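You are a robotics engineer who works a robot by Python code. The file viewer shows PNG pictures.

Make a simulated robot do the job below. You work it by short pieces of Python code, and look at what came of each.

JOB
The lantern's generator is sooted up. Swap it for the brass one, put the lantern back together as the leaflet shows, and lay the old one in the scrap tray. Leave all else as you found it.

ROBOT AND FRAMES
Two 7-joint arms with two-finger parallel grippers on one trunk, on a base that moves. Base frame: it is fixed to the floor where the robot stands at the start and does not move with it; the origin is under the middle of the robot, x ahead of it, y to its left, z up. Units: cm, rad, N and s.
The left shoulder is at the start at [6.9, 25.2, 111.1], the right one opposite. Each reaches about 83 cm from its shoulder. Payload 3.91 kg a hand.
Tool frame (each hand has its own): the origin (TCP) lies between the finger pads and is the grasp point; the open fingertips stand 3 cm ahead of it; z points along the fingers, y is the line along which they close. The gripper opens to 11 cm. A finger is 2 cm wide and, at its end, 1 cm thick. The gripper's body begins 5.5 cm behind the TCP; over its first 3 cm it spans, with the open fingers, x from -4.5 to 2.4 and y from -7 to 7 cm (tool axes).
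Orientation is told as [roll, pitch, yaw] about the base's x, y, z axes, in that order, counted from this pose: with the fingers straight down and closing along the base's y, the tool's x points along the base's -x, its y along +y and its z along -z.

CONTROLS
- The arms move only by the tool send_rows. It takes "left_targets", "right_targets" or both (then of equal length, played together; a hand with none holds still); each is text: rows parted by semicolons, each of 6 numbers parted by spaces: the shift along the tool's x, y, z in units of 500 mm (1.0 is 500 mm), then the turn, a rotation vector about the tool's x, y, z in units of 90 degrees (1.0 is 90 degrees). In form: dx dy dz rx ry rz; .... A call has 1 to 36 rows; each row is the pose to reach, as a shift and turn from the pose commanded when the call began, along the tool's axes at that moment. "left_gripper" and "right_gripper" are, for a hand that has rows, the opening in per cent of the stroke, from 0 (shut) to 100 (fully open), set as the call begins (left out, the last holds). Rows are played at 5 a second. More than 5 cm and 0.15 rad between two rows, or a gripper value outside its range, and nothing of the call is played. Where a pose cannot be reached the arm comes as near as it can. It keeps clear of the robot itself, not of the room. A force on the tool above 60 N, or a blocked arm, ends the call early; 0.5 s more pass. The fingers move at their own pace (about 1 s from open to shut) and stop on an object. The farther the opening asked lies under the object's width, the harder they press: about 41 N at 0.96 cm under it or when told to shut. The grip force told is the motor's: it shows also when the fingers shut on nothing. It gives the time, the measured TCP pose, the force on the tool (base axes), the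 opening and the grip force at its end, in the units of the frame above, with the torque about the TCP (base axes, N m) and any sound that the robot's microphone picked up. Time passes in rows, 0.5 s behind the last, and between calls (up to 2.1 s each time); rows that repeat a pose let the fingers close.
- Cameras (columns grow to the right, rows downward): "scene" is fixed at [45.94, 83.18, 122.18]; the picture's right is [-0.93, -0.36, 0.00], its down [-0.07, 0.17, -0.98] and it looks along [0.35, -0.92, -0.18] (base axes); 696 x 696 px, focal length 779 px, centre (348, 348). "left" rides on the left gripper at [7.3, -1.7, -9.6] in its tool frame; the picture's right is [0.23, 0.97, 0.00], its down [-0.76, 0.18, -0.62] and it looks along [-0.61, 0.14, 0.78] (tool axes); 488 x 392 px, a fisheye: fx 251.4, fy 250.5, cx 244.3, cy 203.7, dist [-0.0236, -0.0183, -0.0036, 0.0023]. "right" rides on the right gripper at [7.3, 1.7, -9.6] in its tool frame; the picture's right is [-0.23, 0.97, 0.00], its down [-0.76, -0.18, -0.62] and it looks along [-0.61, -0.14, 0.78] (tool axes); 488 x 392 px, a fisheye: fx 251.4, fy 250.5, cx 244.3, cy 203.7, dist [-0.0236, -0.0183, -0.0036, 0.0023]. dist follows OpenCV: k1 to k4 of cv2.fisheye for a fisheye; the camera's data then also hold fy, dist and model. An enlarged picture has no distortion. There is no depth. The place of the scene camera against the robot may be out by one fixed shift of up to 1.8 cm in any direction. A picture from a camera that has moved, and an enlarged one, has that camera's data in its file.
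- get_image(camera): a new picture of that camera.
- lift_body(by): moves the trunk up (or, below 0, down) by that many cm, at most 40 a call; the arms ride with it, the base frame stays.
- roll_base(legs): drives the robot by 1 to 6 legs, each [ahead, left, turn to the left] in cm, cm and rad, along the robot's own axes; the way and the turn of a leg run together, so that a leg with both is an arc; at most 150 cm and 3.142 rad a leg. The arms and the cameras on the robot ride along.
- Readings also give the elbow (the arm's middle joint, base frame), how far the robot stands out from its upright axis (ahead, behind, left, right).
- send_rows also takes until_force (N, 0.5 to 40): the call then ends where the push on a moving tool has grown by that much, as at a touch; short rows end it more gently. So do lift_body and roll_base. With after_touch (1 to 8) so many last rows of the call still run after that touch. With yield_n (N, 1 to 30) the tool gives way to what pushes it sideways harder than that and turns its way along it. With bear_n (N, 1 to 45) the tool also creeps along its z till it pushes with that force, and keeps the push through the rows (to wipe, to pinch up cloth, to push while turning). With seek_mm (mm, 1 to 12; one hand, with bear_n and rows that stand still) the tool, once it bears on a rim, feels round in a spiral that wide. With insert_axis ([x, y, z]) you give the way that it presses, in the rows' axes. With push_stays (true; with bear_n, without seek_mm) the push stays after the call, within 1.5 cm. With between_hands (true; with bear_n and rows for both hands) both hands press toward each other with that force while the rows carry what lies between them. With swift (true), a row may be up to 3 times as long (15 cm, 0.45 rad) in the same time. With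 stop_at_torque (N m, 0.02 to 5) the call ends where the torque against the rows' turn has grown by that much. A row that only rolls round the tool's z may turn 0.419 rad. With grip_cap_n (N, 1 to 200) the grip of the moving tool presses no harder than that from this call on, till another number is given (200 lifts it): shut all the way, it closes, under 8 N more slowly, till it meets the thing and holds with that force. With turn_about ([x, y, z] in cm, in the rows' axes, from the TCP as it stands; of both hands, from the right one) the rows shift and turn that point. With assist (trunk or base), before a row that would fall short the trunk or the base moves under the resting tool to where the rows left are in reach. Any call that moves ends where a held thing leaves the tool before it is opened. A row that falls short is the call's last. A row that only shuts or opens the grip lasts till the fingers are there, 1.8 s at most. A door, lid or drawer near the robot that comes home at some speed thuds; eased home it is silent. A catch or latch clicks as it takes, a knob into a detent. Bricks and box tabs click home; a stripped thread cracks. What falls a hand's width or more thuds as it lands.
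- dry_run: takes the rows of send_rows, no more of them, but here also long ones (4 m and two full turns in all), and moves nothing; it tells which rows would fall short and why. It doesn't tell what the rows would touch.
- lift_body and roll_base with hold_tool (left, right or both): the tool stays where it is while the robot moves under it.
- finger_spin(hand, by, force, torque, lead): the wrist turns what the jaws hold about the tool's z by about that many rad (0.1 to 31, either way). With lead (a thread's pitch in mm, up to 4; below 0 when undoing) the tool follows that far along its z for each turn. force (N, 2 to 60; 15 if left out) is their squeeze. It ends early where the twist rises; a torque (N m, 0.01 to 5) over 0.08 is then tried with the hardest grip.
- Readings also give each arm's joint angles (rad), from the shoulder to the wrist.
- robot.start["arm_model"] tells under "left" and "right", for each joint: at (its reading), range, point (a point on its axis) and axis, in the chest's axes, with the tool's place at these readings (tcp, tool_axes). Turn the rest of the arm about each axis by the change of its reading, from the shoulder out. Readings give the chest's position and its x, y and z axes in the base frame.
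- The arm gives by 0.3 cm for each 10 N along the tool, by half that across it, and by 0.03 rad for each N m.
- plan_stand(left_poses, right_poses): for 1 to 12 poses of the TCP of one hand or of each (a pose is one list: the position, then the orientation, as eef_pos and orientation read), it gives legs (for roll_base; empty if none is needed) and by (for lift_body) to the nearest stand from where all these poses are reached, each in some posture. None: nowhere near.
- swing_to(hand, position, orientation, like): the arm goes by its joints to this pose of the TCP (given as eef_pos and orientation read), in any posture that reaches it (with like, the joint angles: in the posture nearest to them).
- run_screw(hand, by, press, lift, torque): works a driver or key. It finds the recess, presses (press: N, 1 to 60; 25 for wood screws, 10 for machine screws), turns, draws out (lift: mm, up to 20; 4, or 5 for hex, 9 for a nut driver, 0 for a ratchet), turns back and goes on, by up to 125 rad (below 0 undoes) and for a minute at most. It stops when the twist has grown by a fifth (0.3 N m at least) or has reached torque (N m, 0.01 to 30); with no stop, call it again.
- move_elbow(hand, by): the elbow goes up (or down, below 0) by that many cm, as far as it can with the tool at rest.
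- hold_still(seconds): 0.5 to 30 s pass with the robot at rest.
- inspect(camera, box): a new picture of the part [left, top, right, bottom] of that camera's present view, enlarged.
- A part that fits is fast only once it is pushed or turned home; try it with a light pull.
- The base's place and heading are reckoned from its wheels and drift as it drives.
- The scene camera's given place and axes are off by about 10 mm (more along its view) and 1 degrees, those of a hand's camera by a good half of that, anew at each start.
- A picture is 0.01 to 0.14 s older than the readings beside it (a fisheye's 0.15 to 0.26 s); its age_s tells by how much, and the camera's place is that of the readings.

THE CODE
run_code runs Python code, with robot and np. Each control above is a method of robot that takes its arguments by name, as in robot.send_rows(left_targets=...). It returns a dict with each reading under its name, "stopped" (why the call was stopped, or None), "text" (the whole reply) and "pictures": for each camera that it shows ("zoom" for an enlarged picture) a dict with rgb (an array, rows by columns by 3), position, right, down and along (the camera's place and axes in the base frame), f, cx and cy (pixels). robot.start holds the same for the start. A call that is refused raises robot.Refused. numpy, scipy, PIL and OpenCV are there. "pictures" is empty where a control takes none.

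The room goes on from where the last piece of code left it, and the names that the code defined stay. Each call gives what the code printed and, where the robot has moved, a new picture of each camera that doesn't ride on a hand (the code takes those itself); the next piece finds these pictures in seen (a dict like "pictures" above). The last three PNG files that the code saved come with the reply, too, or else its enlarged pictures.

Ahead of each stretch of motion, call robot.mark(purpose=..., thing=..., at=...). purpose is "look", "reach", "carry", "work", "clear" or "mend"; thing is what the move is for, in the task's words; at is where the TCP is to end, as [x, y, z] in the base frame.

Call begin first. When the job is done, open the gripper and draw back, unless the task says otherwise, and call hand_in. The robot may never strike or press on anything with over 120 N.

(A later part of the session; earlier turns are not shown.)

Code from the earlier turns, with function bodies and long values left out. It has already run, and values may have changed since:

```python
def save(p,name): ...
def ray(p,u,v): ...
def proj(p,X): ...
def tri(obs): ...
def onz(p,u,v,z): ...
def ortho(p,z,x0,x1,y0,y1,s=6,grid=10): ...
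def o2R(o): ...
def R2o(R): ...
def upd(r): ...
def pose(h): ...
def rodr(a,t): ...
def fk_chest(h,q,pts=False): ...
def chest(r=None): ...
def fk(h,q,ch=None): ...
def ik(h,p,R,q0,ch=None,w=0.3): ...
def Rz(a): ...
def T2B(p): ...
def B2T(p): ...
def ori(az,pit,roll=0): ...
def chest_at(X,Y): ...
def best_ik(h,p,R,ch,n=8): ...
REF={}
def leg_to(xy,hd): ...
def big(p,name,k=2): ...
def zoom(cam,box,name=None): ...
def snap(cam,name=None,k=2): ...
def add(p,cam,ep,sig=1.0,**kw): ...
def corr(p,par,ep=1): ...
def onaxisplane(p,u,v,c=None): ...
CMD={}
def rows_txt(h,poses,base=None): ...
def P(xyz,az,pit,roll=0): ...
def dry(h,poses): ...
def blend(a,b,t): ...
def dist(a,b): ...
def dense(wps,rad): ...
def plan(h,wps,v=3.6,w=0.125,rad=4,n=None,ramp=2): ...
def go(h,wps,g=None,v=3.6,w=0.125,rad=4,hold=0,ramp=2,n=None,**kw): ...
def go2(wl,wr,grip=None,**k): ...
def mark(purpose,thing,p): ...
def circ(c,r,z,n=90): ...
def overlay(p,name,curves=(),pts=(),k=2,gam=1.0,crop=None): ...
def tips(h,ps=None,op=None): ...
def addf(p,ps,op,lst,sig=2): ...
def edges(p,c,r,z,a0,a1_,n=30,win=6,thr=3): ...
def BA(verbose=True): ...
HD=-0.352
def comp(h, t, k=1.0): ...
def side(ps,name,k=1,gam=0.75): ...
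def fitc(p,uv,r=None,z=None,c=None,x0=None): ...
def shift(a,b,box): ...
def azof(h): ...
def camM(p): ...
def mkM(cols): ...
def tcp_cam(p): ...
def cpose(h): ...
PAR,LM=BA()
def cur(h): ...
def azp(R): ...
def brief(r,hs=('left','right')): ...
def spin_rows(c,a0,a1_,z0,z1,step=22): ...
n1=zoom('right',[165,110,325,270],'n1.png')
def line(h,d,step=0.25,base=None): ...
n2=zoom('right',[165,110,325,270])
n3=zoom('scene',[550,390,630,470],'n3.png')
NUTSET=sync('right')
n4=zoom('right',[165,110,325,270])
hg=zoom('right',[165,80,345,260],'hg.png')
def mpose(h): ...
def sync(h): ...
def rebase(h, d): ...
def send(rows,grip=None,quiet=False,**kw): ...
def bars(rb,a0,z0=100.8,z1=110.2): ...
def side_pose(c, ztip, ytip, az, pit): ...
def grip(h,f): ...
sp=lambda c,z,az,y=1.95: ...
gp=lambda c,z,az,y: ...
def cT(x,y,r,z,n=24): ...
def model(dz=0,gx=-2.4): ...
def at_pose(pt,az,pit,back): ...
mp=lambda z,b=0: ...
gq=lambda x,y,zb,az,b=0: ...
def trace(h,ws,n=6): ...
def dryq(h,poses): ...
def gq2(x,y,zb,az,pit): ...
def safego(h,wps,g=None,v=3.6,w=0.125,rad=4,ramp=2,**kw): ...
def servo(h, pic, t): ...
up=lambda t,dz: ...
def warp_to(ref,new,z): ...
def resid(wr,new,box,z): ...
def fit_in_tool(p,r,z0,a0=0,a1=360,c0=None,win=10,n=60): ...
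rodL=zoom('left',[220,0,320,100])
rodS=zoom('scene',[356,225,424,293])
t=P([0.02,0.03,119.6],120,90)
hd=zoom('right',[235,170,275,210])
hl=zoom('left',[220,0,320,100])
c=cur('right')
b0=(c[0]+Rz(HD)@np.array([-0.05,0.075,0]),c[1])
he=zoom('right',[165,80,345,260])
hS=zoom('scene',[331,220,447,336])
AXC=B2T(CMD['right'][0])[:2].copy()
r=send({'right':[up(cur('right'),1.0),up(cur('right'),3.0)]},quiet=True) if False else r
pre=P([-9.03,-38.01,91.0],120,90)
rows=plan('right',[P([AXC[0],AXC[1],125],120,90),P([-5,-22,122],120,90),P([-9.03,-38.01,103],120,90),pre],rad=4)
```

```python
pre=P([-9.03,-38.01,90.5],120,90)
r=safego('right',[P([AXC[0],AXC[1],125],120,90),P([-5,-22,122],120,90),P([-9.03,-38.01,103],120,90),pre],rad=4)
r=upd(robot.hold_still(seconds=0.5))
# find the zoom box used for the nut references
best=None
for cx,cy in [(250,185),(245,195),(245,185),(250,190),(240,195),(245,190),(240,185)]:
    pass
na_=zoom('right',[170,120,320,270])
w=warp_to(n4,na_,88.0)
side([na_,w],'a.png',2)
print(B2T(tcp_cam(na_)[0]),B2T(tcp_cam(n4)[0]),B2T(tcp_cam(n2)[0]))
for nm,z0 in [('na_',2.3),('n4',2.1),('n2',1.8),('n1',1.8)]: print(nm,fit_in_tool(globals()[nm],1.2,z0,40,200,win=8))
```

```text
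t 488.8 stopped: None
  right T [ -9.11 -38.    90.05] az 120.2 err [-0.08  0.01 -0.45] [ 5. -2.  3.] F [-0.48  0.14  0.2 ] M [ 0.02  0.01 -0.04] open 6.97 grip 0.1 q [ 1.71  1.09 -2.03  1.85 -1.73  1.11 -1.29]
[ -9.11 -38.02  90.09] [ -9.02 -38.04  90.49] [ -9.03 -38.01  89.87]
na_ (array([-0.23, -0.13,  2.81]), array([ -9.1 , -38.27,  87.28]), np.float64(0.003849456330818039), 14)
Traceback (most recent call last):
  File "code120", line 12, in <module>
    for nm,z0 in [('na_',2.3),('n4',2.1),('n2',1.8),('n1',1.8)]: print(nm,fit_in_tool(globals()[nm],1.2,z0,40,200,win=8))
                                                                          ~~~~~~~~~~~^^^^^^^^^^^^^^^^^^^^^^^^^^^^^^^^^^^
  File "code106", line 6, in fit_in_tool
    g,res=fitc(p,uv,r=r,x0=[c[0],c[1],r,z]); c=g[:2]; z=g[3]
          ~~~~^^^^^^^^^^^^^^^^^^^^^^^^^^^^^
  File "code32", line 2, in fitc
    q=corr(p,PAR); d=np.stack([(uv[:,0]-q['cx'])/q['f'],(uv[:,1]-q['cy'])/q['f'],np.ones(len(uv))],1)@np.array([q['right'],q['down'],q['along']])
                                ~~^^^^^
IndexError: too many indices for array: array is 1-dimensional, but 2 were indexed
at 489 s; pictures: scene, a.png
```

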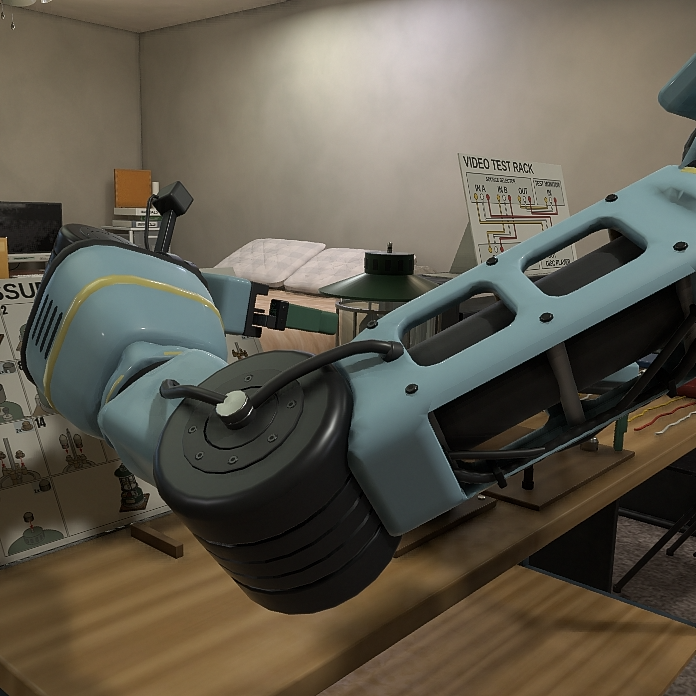

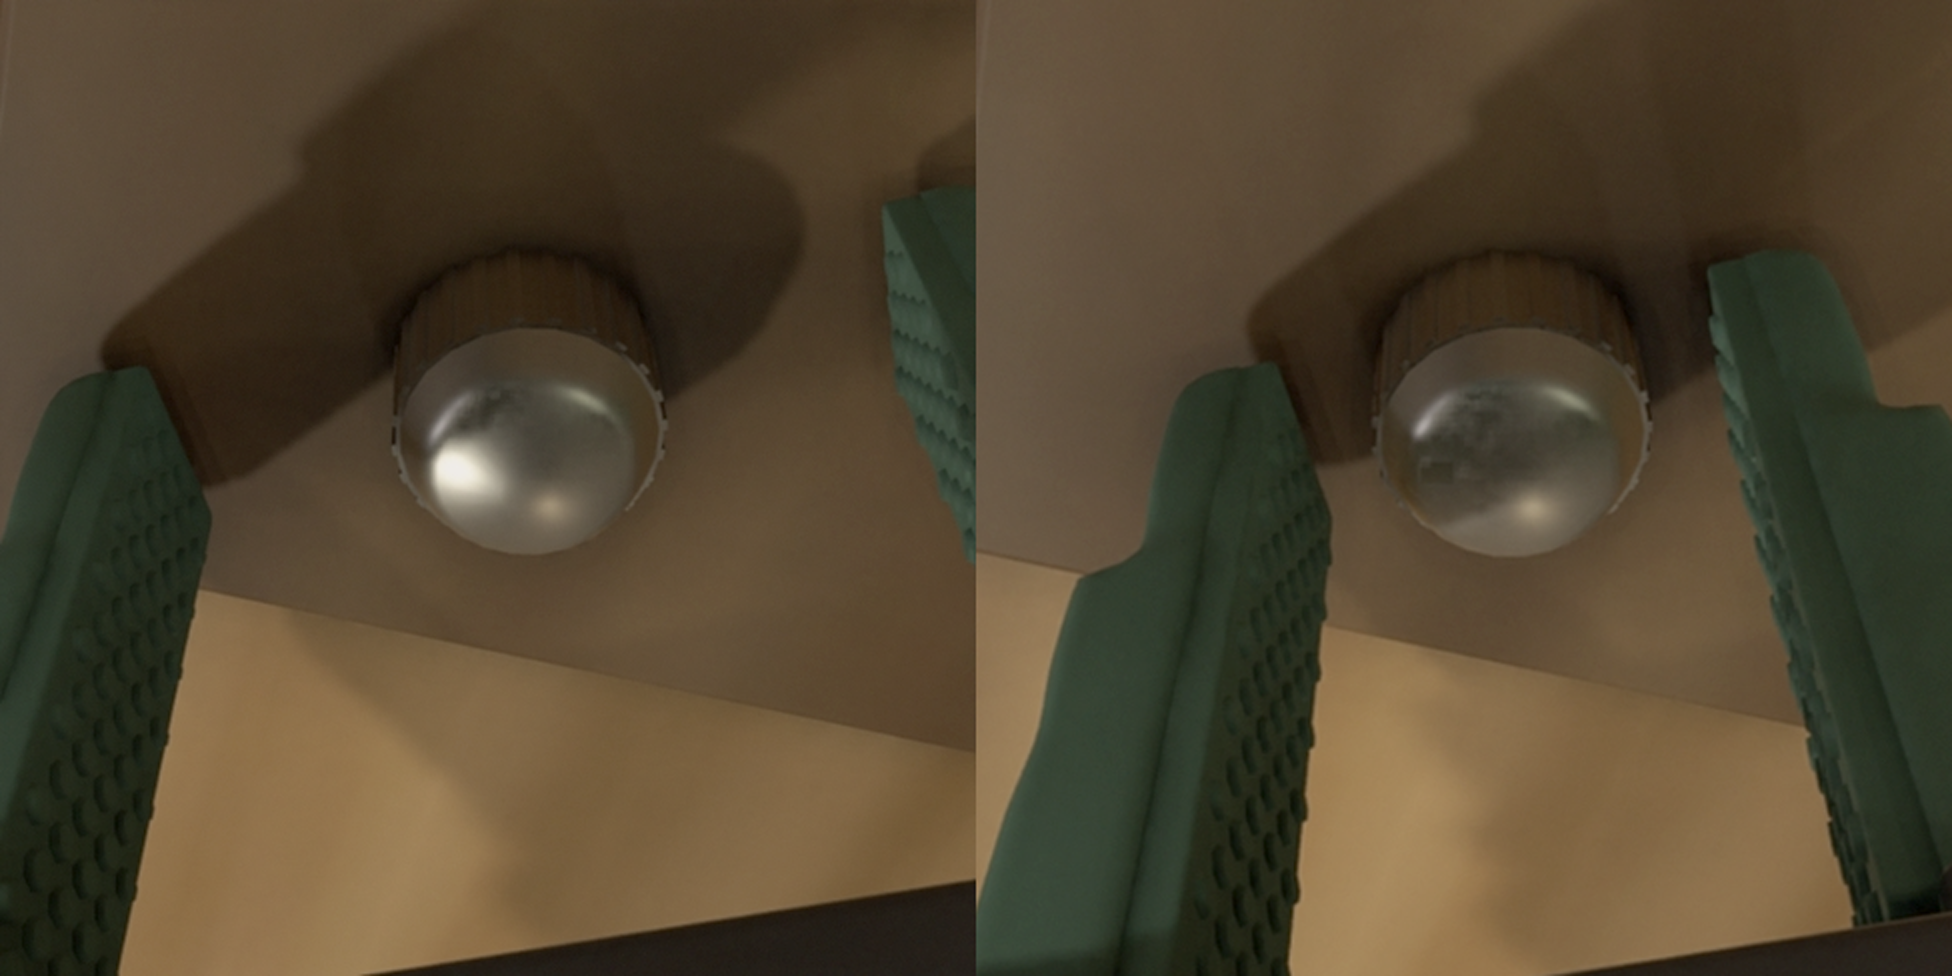

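```python
def nut_in_tool(p,pts,rr=1.19):
    tp,tR=tcp_cam(p); uv=np.array(pts,float)
    g,res=fitc(p,uv,r=rr,x0=[tp[0],tp[1],rr,tp[2]-2]); c=g[:2]; z=g[3]
    uv=edges(p,c,rr,z,60,180,30,win=3,thr=1)
    g,res=fitc(p,uv,r=rr,x0=[c[0],c[1],rr,z])
    return (np.array([g[0],g[1],g[3]])-tp)@tR,res,len(uv)
def in_tool(p,u,v,dz):
    tp,tR=tcp_cam(p); q=corr(p,PAR); o,d=ray(q,u,v); ot=(o-tp)@tR; dt=d@tR
    return ot+dt*(dz-ot[2])/dt[2]
for nm,pts,dz in [('na_',[(392/2,432/2),(667/2,425/2),(530/2,326/2)],2.0),('n2',[(690-488,232),(811-488,230),(750-488,183)],1.8),('n1',[(202,232),(323,230),(262,183)],1.8)]:
    p=globals()[nm]; X=[in_tool(p,u,v,dz) for u,v in pts]; print(nm,np.round(X,2),np.round((X[0]+X[1])/2,2),np.linalg.norm(X[0]-X[1]))
side([n2,na_],'a.png',2)
print(na_['f'],n2['f'],na_['along']-n2['along'])
```

```text
na_ [[ 0.23 -1.22  2.  ]
 [-0.31  1.28  2.  ]
 [ 1.03  0.27  2.  ]] [-0.04  0.03  2.  ] 2.552473952156601
n2 [[ 0.42 -1.11  1.8 ]
 [-0.11  1.22  1.8 ]
 [ 1.21  0.28  1.8 ]] [0.16 0.05 1.8 ] 2.3874706874271507
n1 [[ 0.42 -1.11  1.8 ]
 [-0.11  1.22  1.8 ]
 [ 1.21  0.28  1.8 ]] [0.16 0.05 1.8 ] 2.387470687427143
757.3 698.5 [-0.  0. -0.]
at 489 s; pictures: a.png
```

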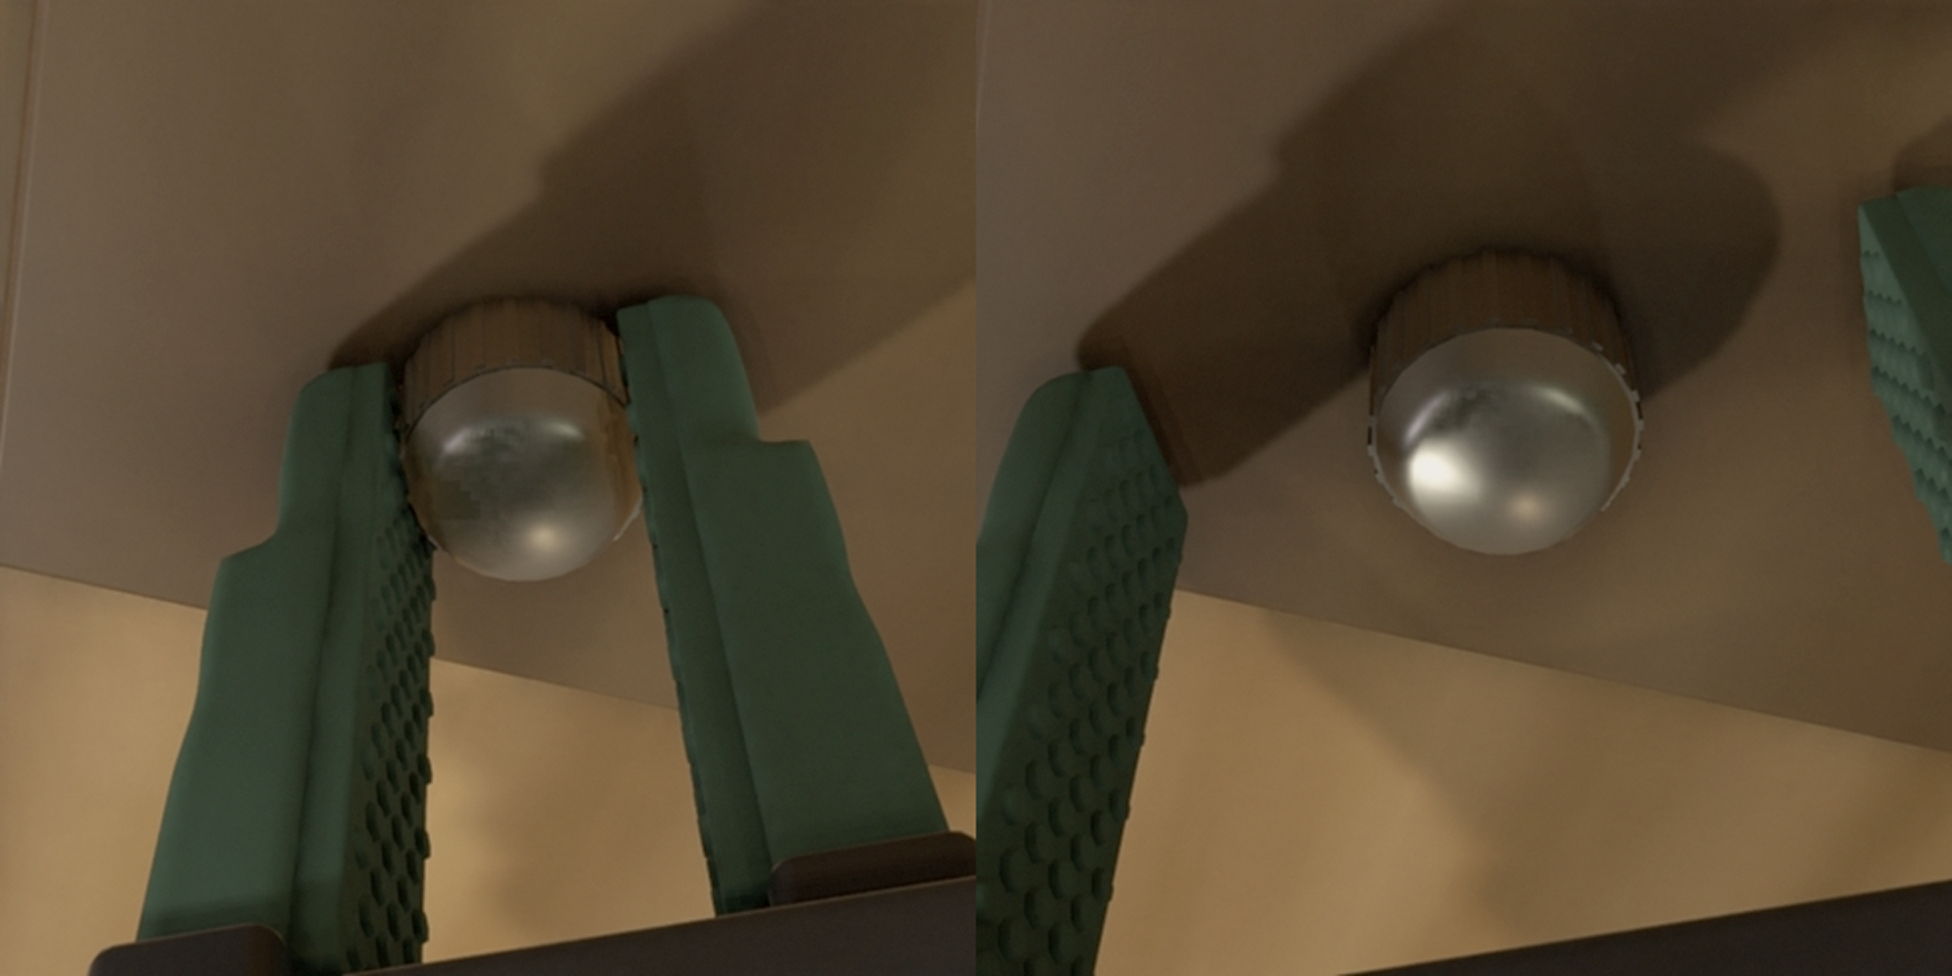

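```python
c=cur('right'); tg_=(c[0]+c[1]@np.array([-0.09,0.02,0.1]),c[1])
r=send({'right':[tg_]},{'right':3.4},quiet=True)
r=grip('right',15)
nb_=zoom('right',[170,120,320,270])
assert 2.2<r['right_opening']<2.7
mark('carry','top nut',P([0,0,120.3],120,90))
cT_=B2T(cur('right')[0])
r=safego('right',[P([cT_[0],cT_[1],108],120,90),P([-4,-18,123],120,90),P([*AXC,125],120,90),P([*AXC,121.7],120,90)],v=3.4,rad=4)
r=upd(robot.hold_still(seconds=0.5))
nc_=zoom('right',[170,120,320,270]); nl=zoom('left',[240,0,300,60]); nS=zoom('scene',[366,215,414,263])
side([nb_,nc_,nl],'a.png',1.35,0.6); side([nS],'b.png',1.4,0.6)
```

```text
t 493.1 stopped: None
  right T [ -9.   -38.06  90.13] az 120.2 err [-0.03  0.02 -0.27] [ 4. -3.  4.] F [0.   0.09 0.03] M [ 0.03  0.   -0.01] open 2.32 grip 12.7 q [ 1.71  1.1  -2.02  1.85 -1.73  1.1  -1.3 ]
t 497.7 stopped: None
  right T [ -0.13  -0.04 121.77] az 120.1 err [-0.1  -0.14  0.07] [ 7. -3.  1.] F [-0.25  0.97 -1.  ] M [-0.   -0.02 -0.01] open 2.32 grip 12.6 q [ 2.14  0.05 -1.69  1.13 -1.18  1.64 -1.02]
at 498 s; pictures: scene, a.png, b.png
```

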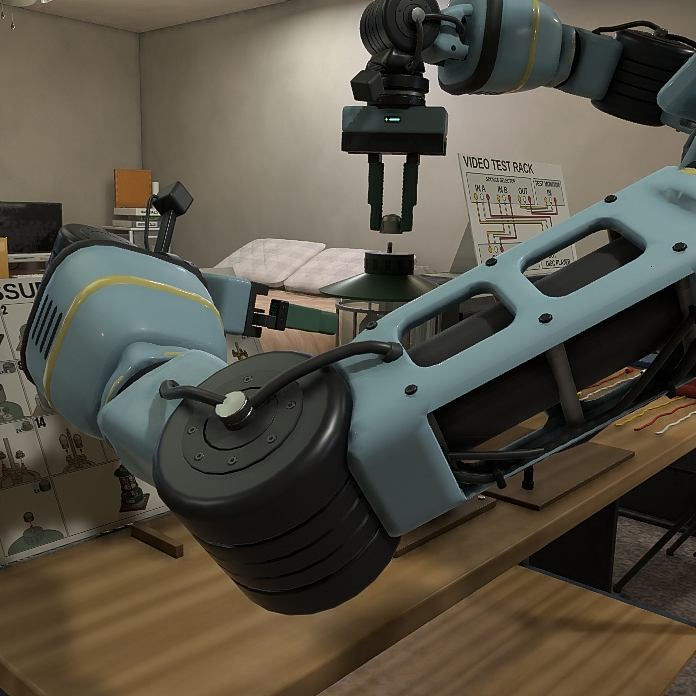

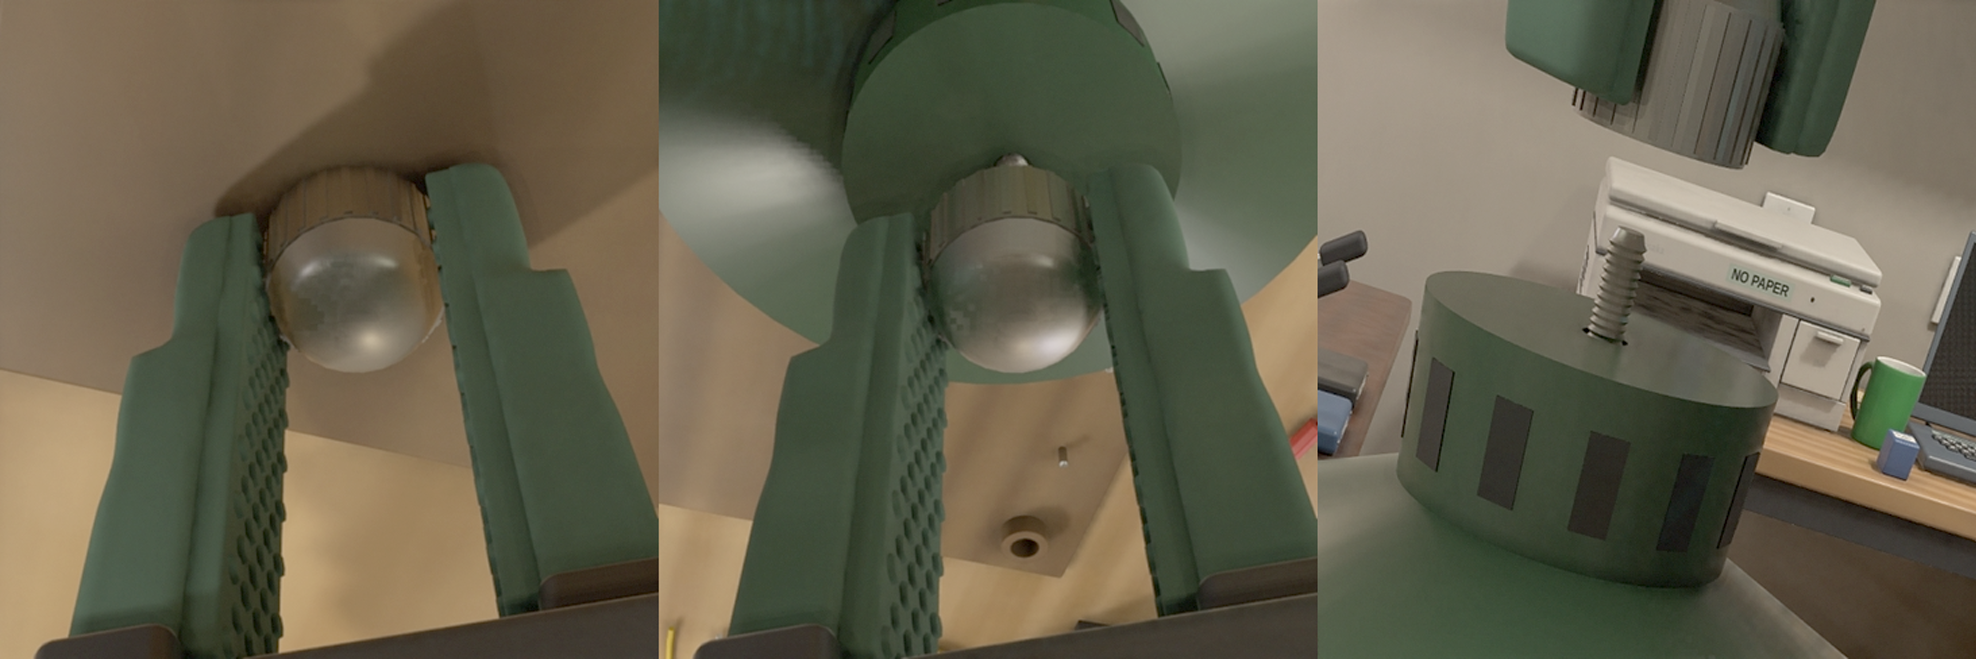

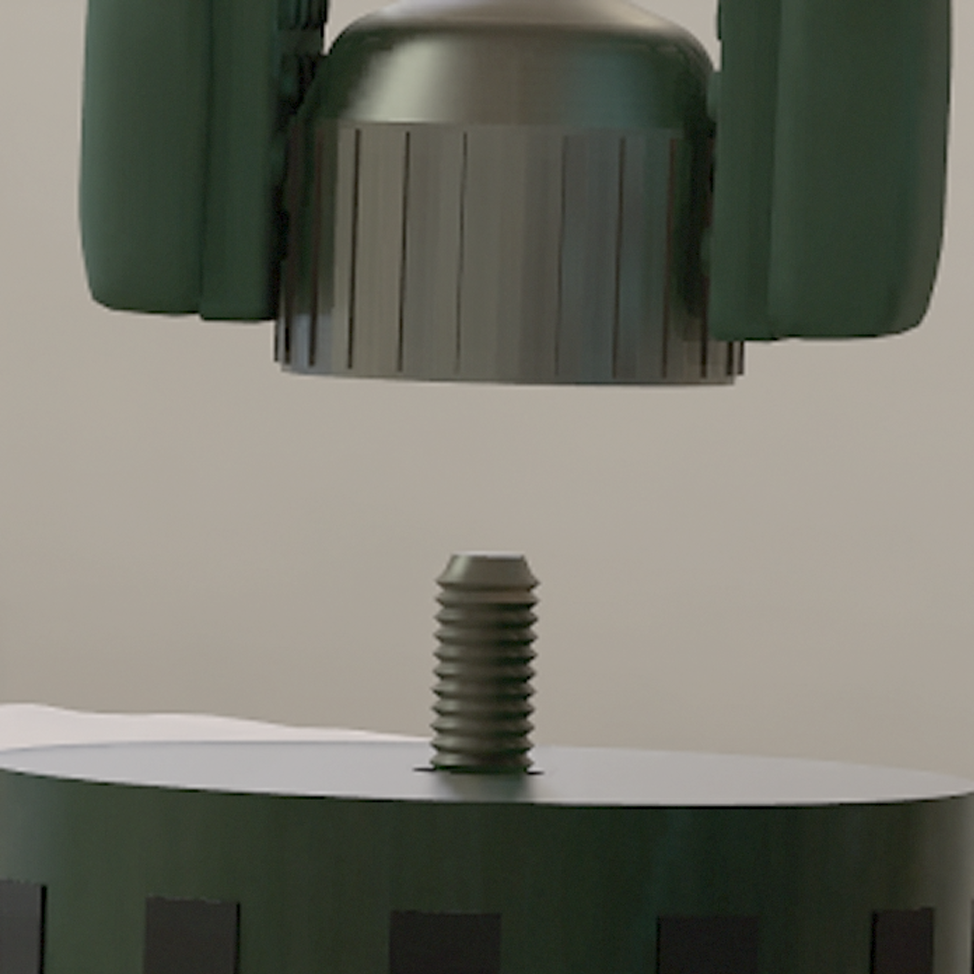

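```python
c=cur('right'); t=(c[0]+Rz(HD)@np.array([0.12,-0.03,-0.78]),c[1])
r=send({'right':[blend(c,t,0.6),t,t,t]},until_force=3)
r=upd(robot.hold_still(seconds=0.5))
nl=zoom('left',[255,0,295,40]); nS=zoom('scene',[372,225,408,261])
side([nl],'a.png',2,0.6); side([nS],'b.png',1.4,0.6)
```

```text
t 499.2 stopped: None
  right T [  0.11  -0.26 121.03] az 120.1 err [ 0.02 -0.34  0.11] [ 7. -2.  1.] F [ 0.36 -0.06 -0.46] M [ 0.03 -0.03  0.04] open 2.32 grip 12.6 q [ 2.12  0.05 -1.7   1.14 -1.19  1.62 -1.01]
at 500 s; pictures: scene, a.png, b.png
```

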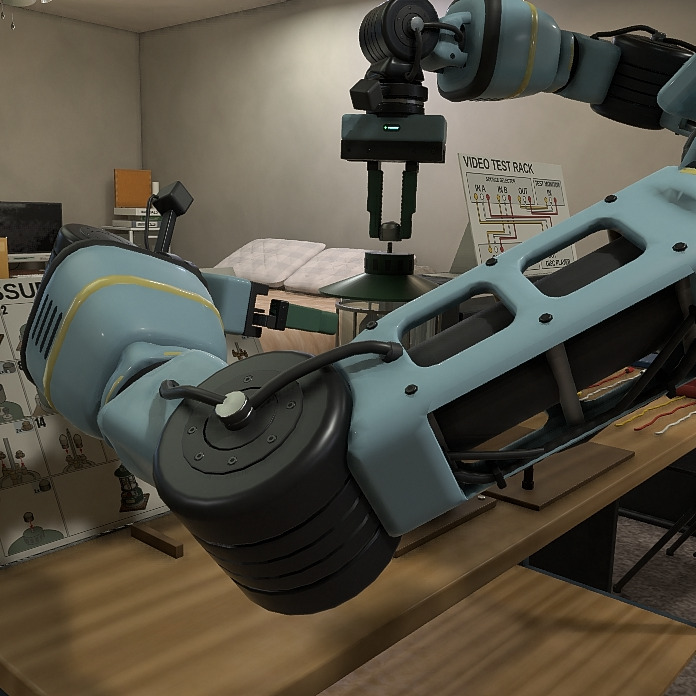

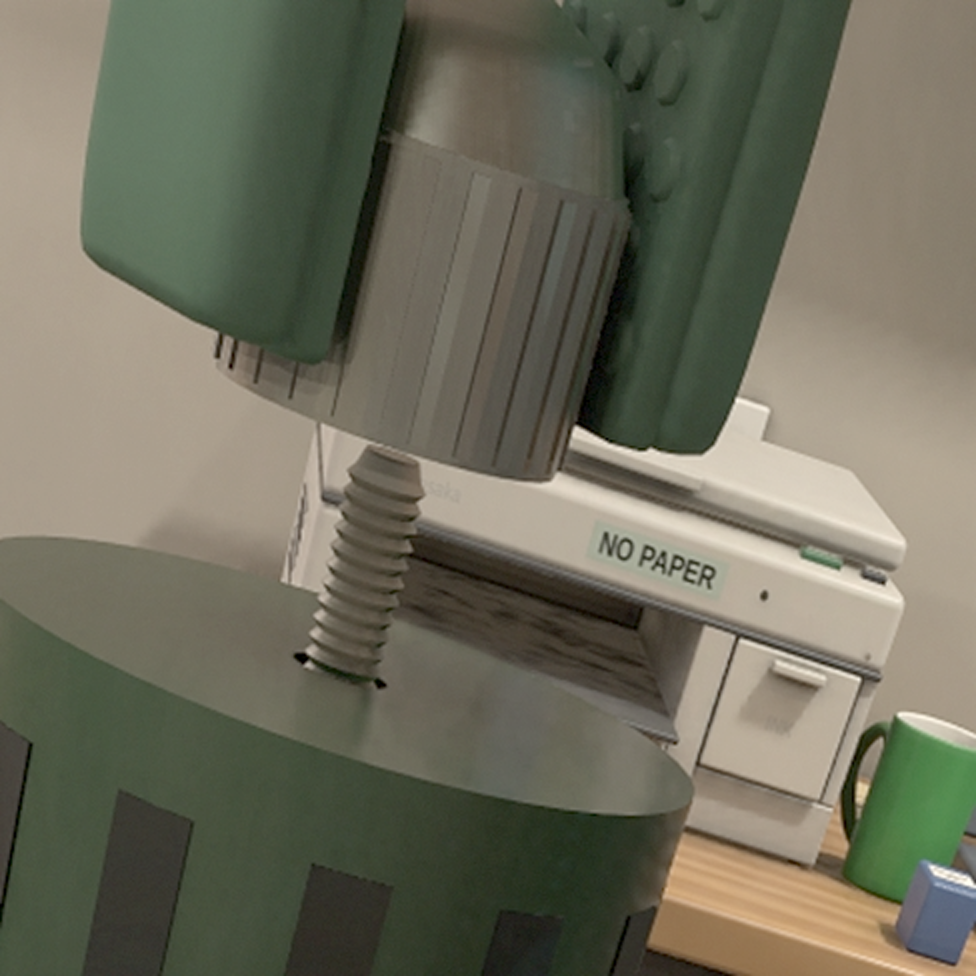

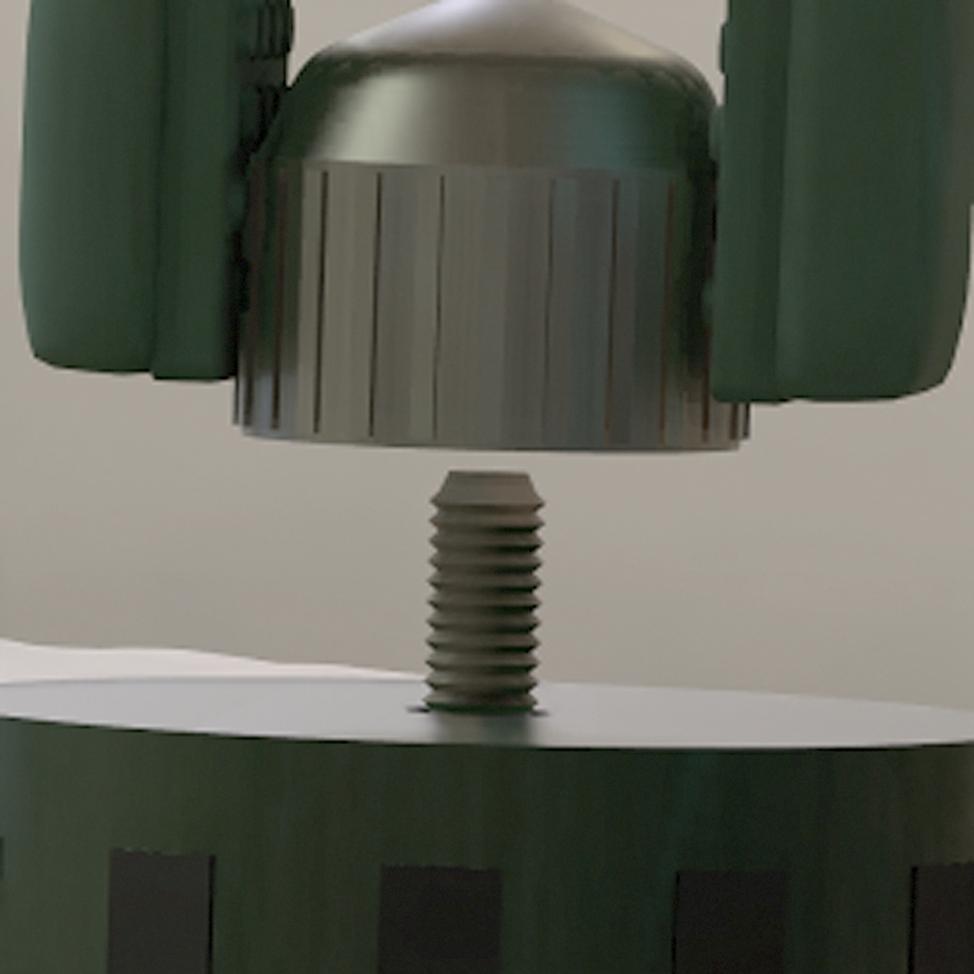

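```python
c=cur('right'); b0=(c[0]+Rz(HD)@np.array([-0.07,0.085,0]),c[1])
rows=[b0,b0]+line('right',[0,0,-1.35],0.15,base=b0)
r=send({'right':rows},until_force=3)
print(B2T(CMD['right'][0]))
r=upd(robot.hold_still(seconds=0.5))
nl=zoom('left',[255,0,295,40]); nS=zoom('scene',[372,225,408,261])
side([nl],'a.png',2,0.6); side([nS],'b.png',1.4,0.6)
```

```text
t 502.5 stopped: stopped in row 11 (right hand): the force on the tool changed by as much as was asked; the commanded pose now lies on the row's line, as far along as the tool got
  right T [ -0.01  -0.04 120.16] az 120.1 err [-0.03 -0.2   0.07] [ 8. -3.  2.] F [ 0.48 -0.14  0.5 ] M [-0.03  0.02  0.03] open 2.32 grip 12.0 q [ 2.11  0.06 -1.71  1.16 -1.19  1.61 -1.  ]
  > stopped in row 11 (right hand): the force on the tool changed by as much as was asked; the commanded pose now lies on the row's line, as far along as the tool got
[  0.02   0.16 120.09]
at 503 s; pictures: scene, a.png, b.png
```

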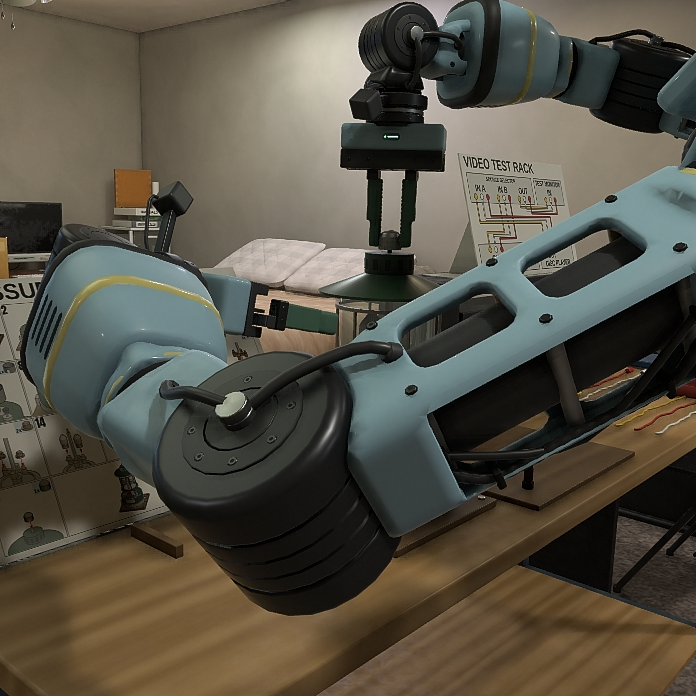

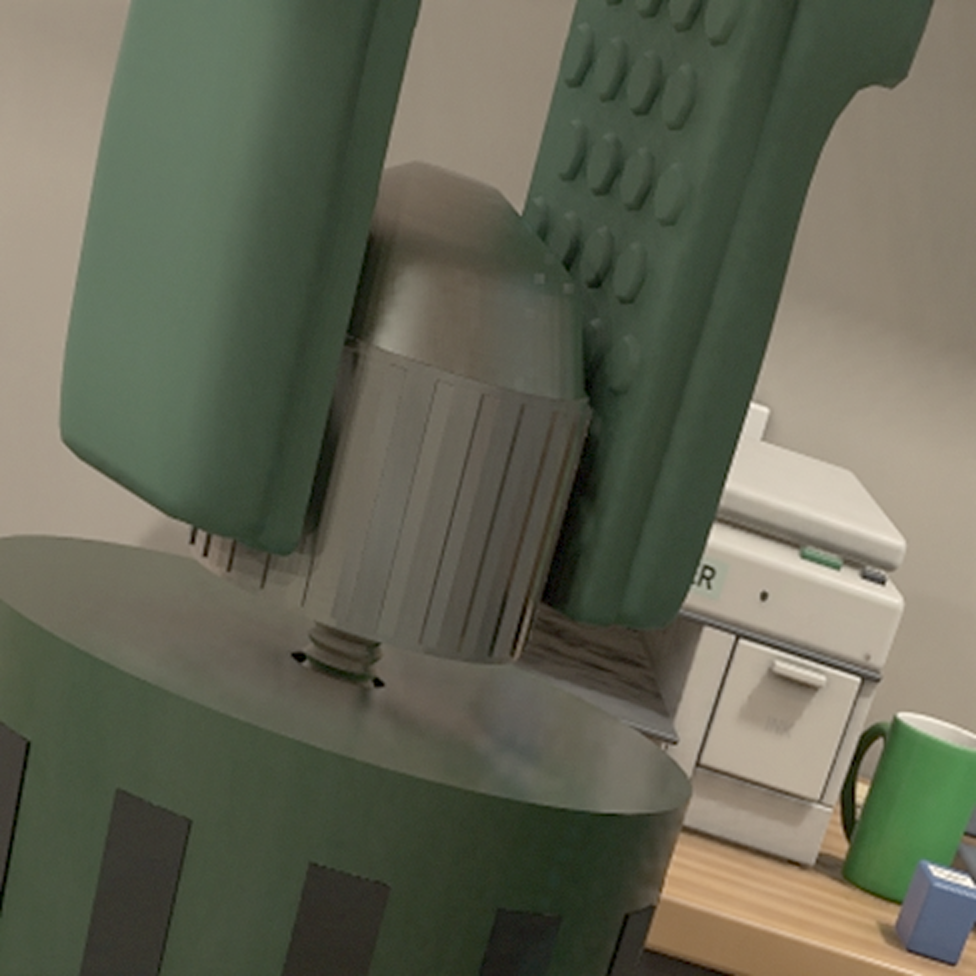

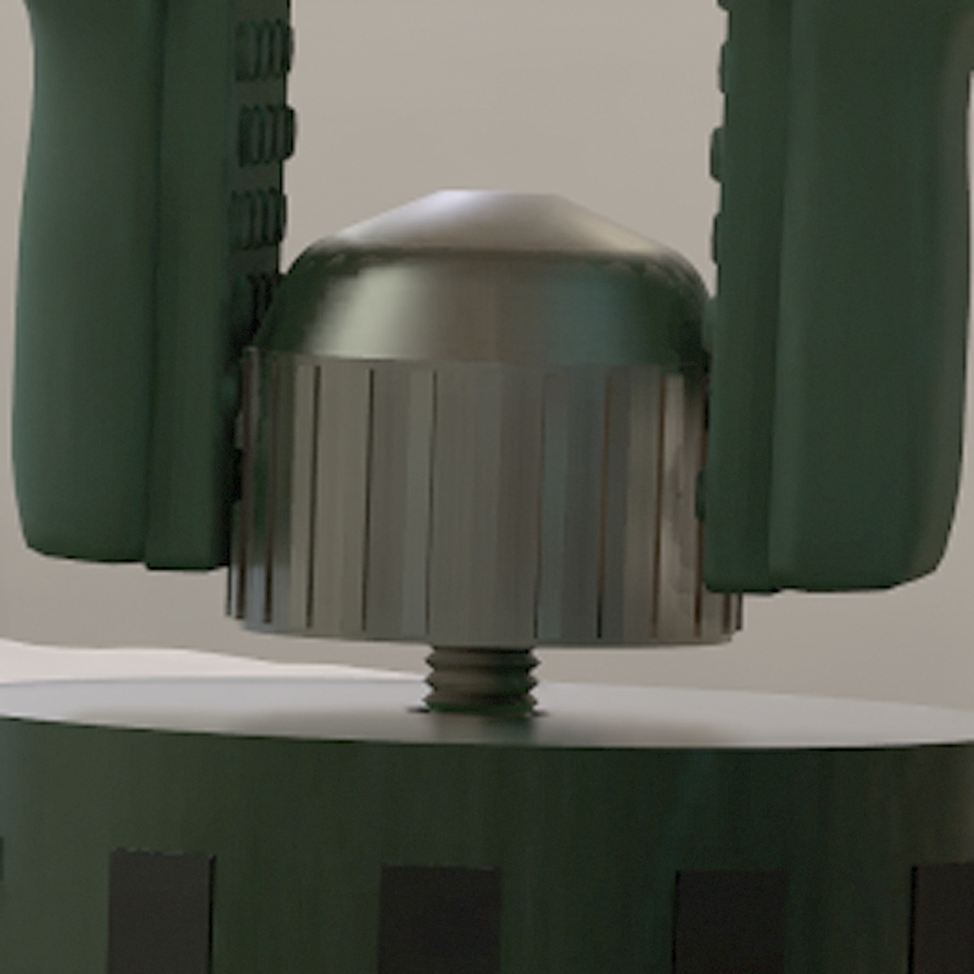

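```python
mark('work','top nut',P([0,0,119.7],120,90))
r=upd(robot.finger_spin(hand='right',by=7.0,force=15,lead=1.0)); CMD.pop('right',None)
brief(r,('right',))
nl=zoom('left',[255,0,295,40]); nS2=zoom('scene',[372,225,408,261])
side([nl],'a.png',2,0.6); side([nS2,nS],'b.png',1.4,0.6)
```

```text
t 520.5 stopped: None
  right T [  0.02  -0.1  119.91] az 258.5  F [-0.05  0.    0.18] M [0.04 0.03 0.  ] open 3.72 grip 0.0 q [ 2.22  0.02 -1.91  1.15 -1.    1.49  2.8 ]
  > fingers rolled: 6.999
  > strokes: 3
at 521 s; pictures: scene, a.png, b.png
```

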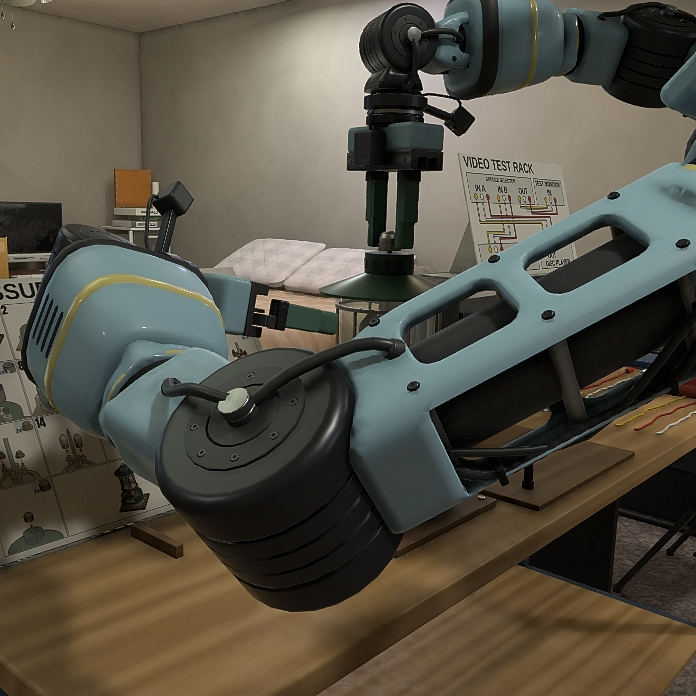

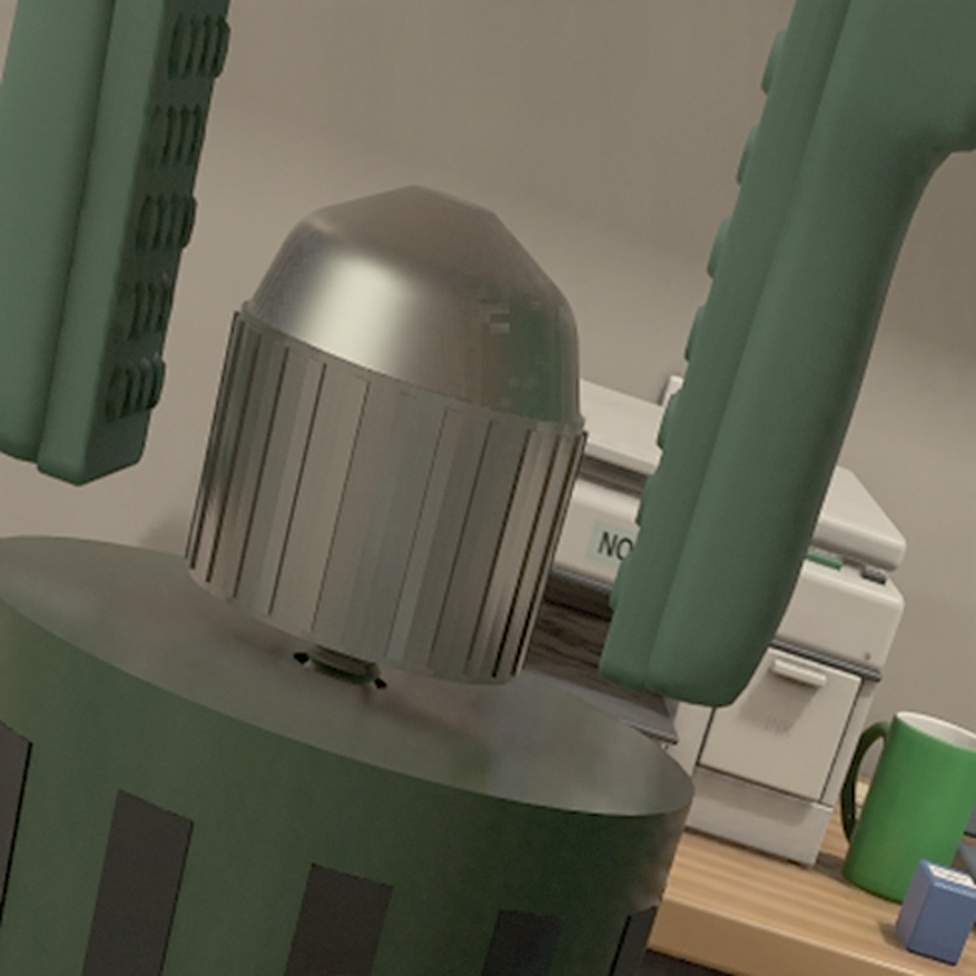

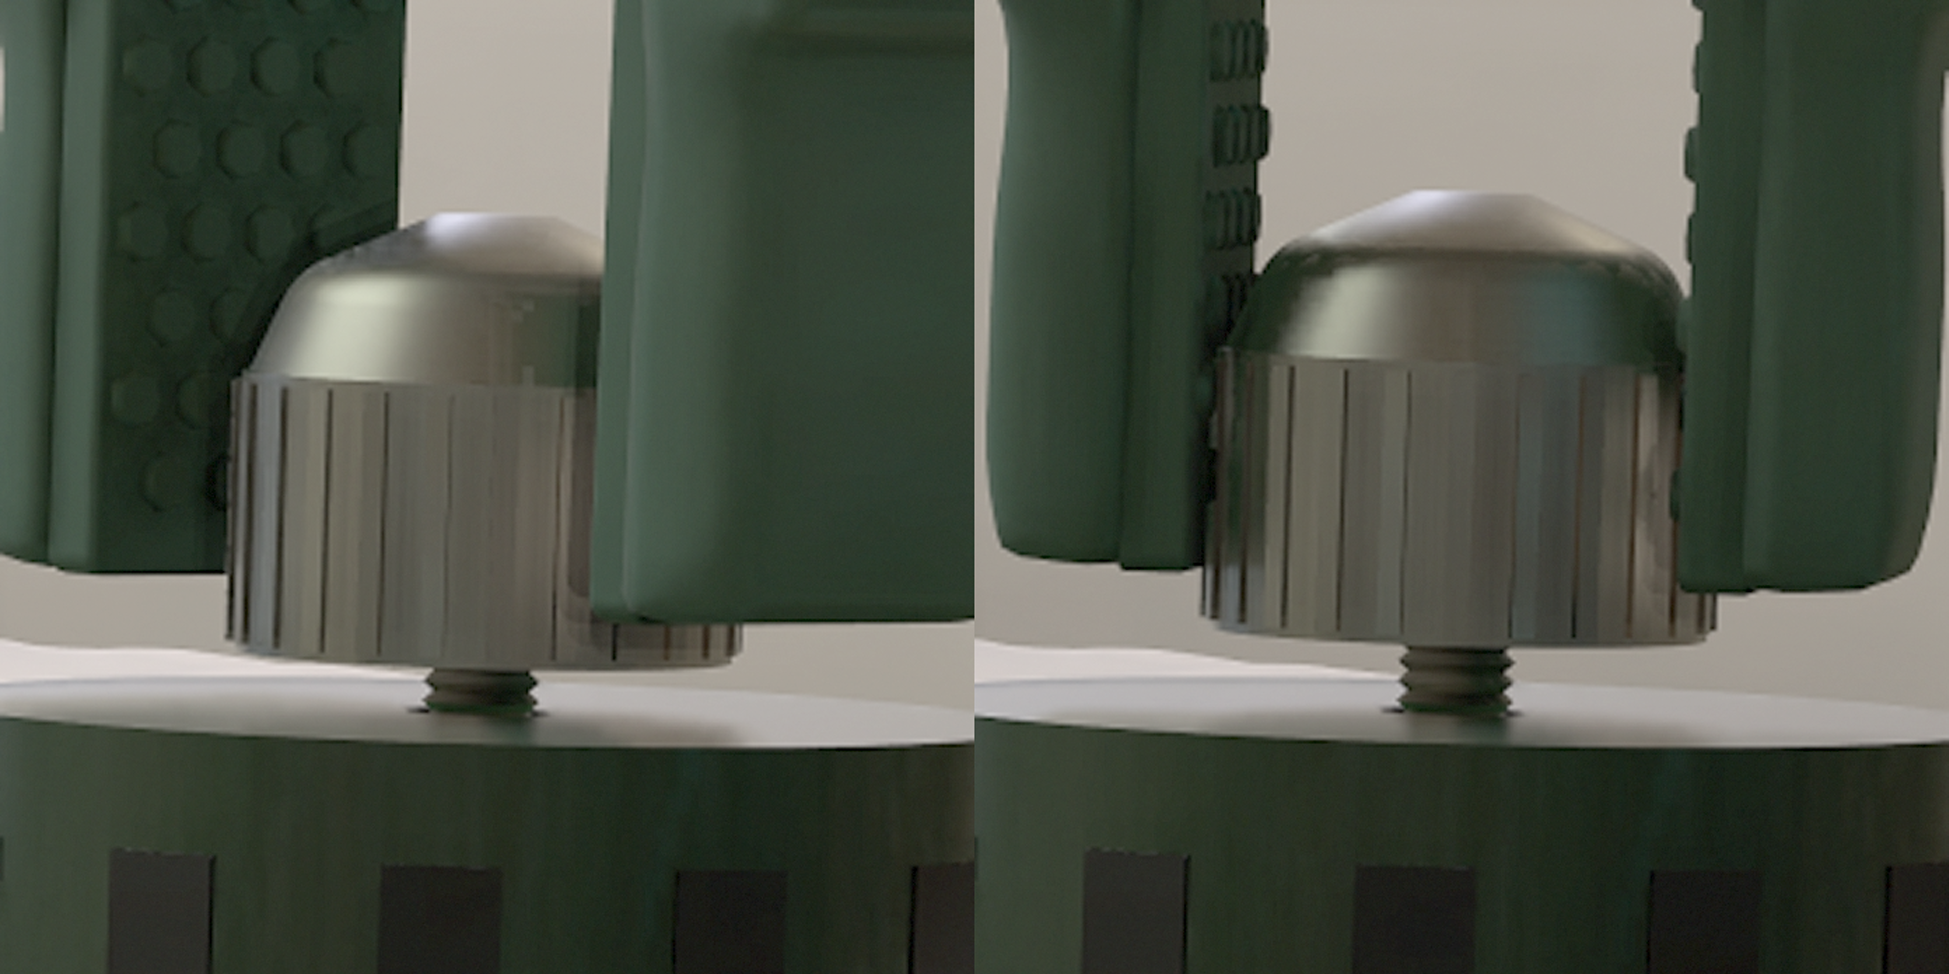

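```python
r=upd(robot.finger_spin(hand='right',by=26.0,force=15,lead=1.0,torque=0.25)); CMD.pop('right',None)
brief(r,('right',))
nl=zoom('left',[255,5,295,45]); nS3=zoom('scene',[372,225,408,261]); nS4=zoom('scene',[331,220,447,336])
side([nl],'a.png',2,0.6); side([nS3,nS2],'b.png',1.4,0.6); side([nS4,REF['top']],'c.png',1.4,0.6)
```

```text
t 587.8 stopped: None
  right T [ -0.06   0.01 119.6 ] az 257.6  F [-0.13 -0.02 -0.05] M [0.03 0.01 0.  ] open 3.64 grip 0.0 q [ 2.03  0.06 -1.6   1.17 -1.31  1.67  2.91]
  > fingers rolled: 18.85
  > strokes: 7
at 588 s; pictures: scene, a.png, b.png, c.png
```

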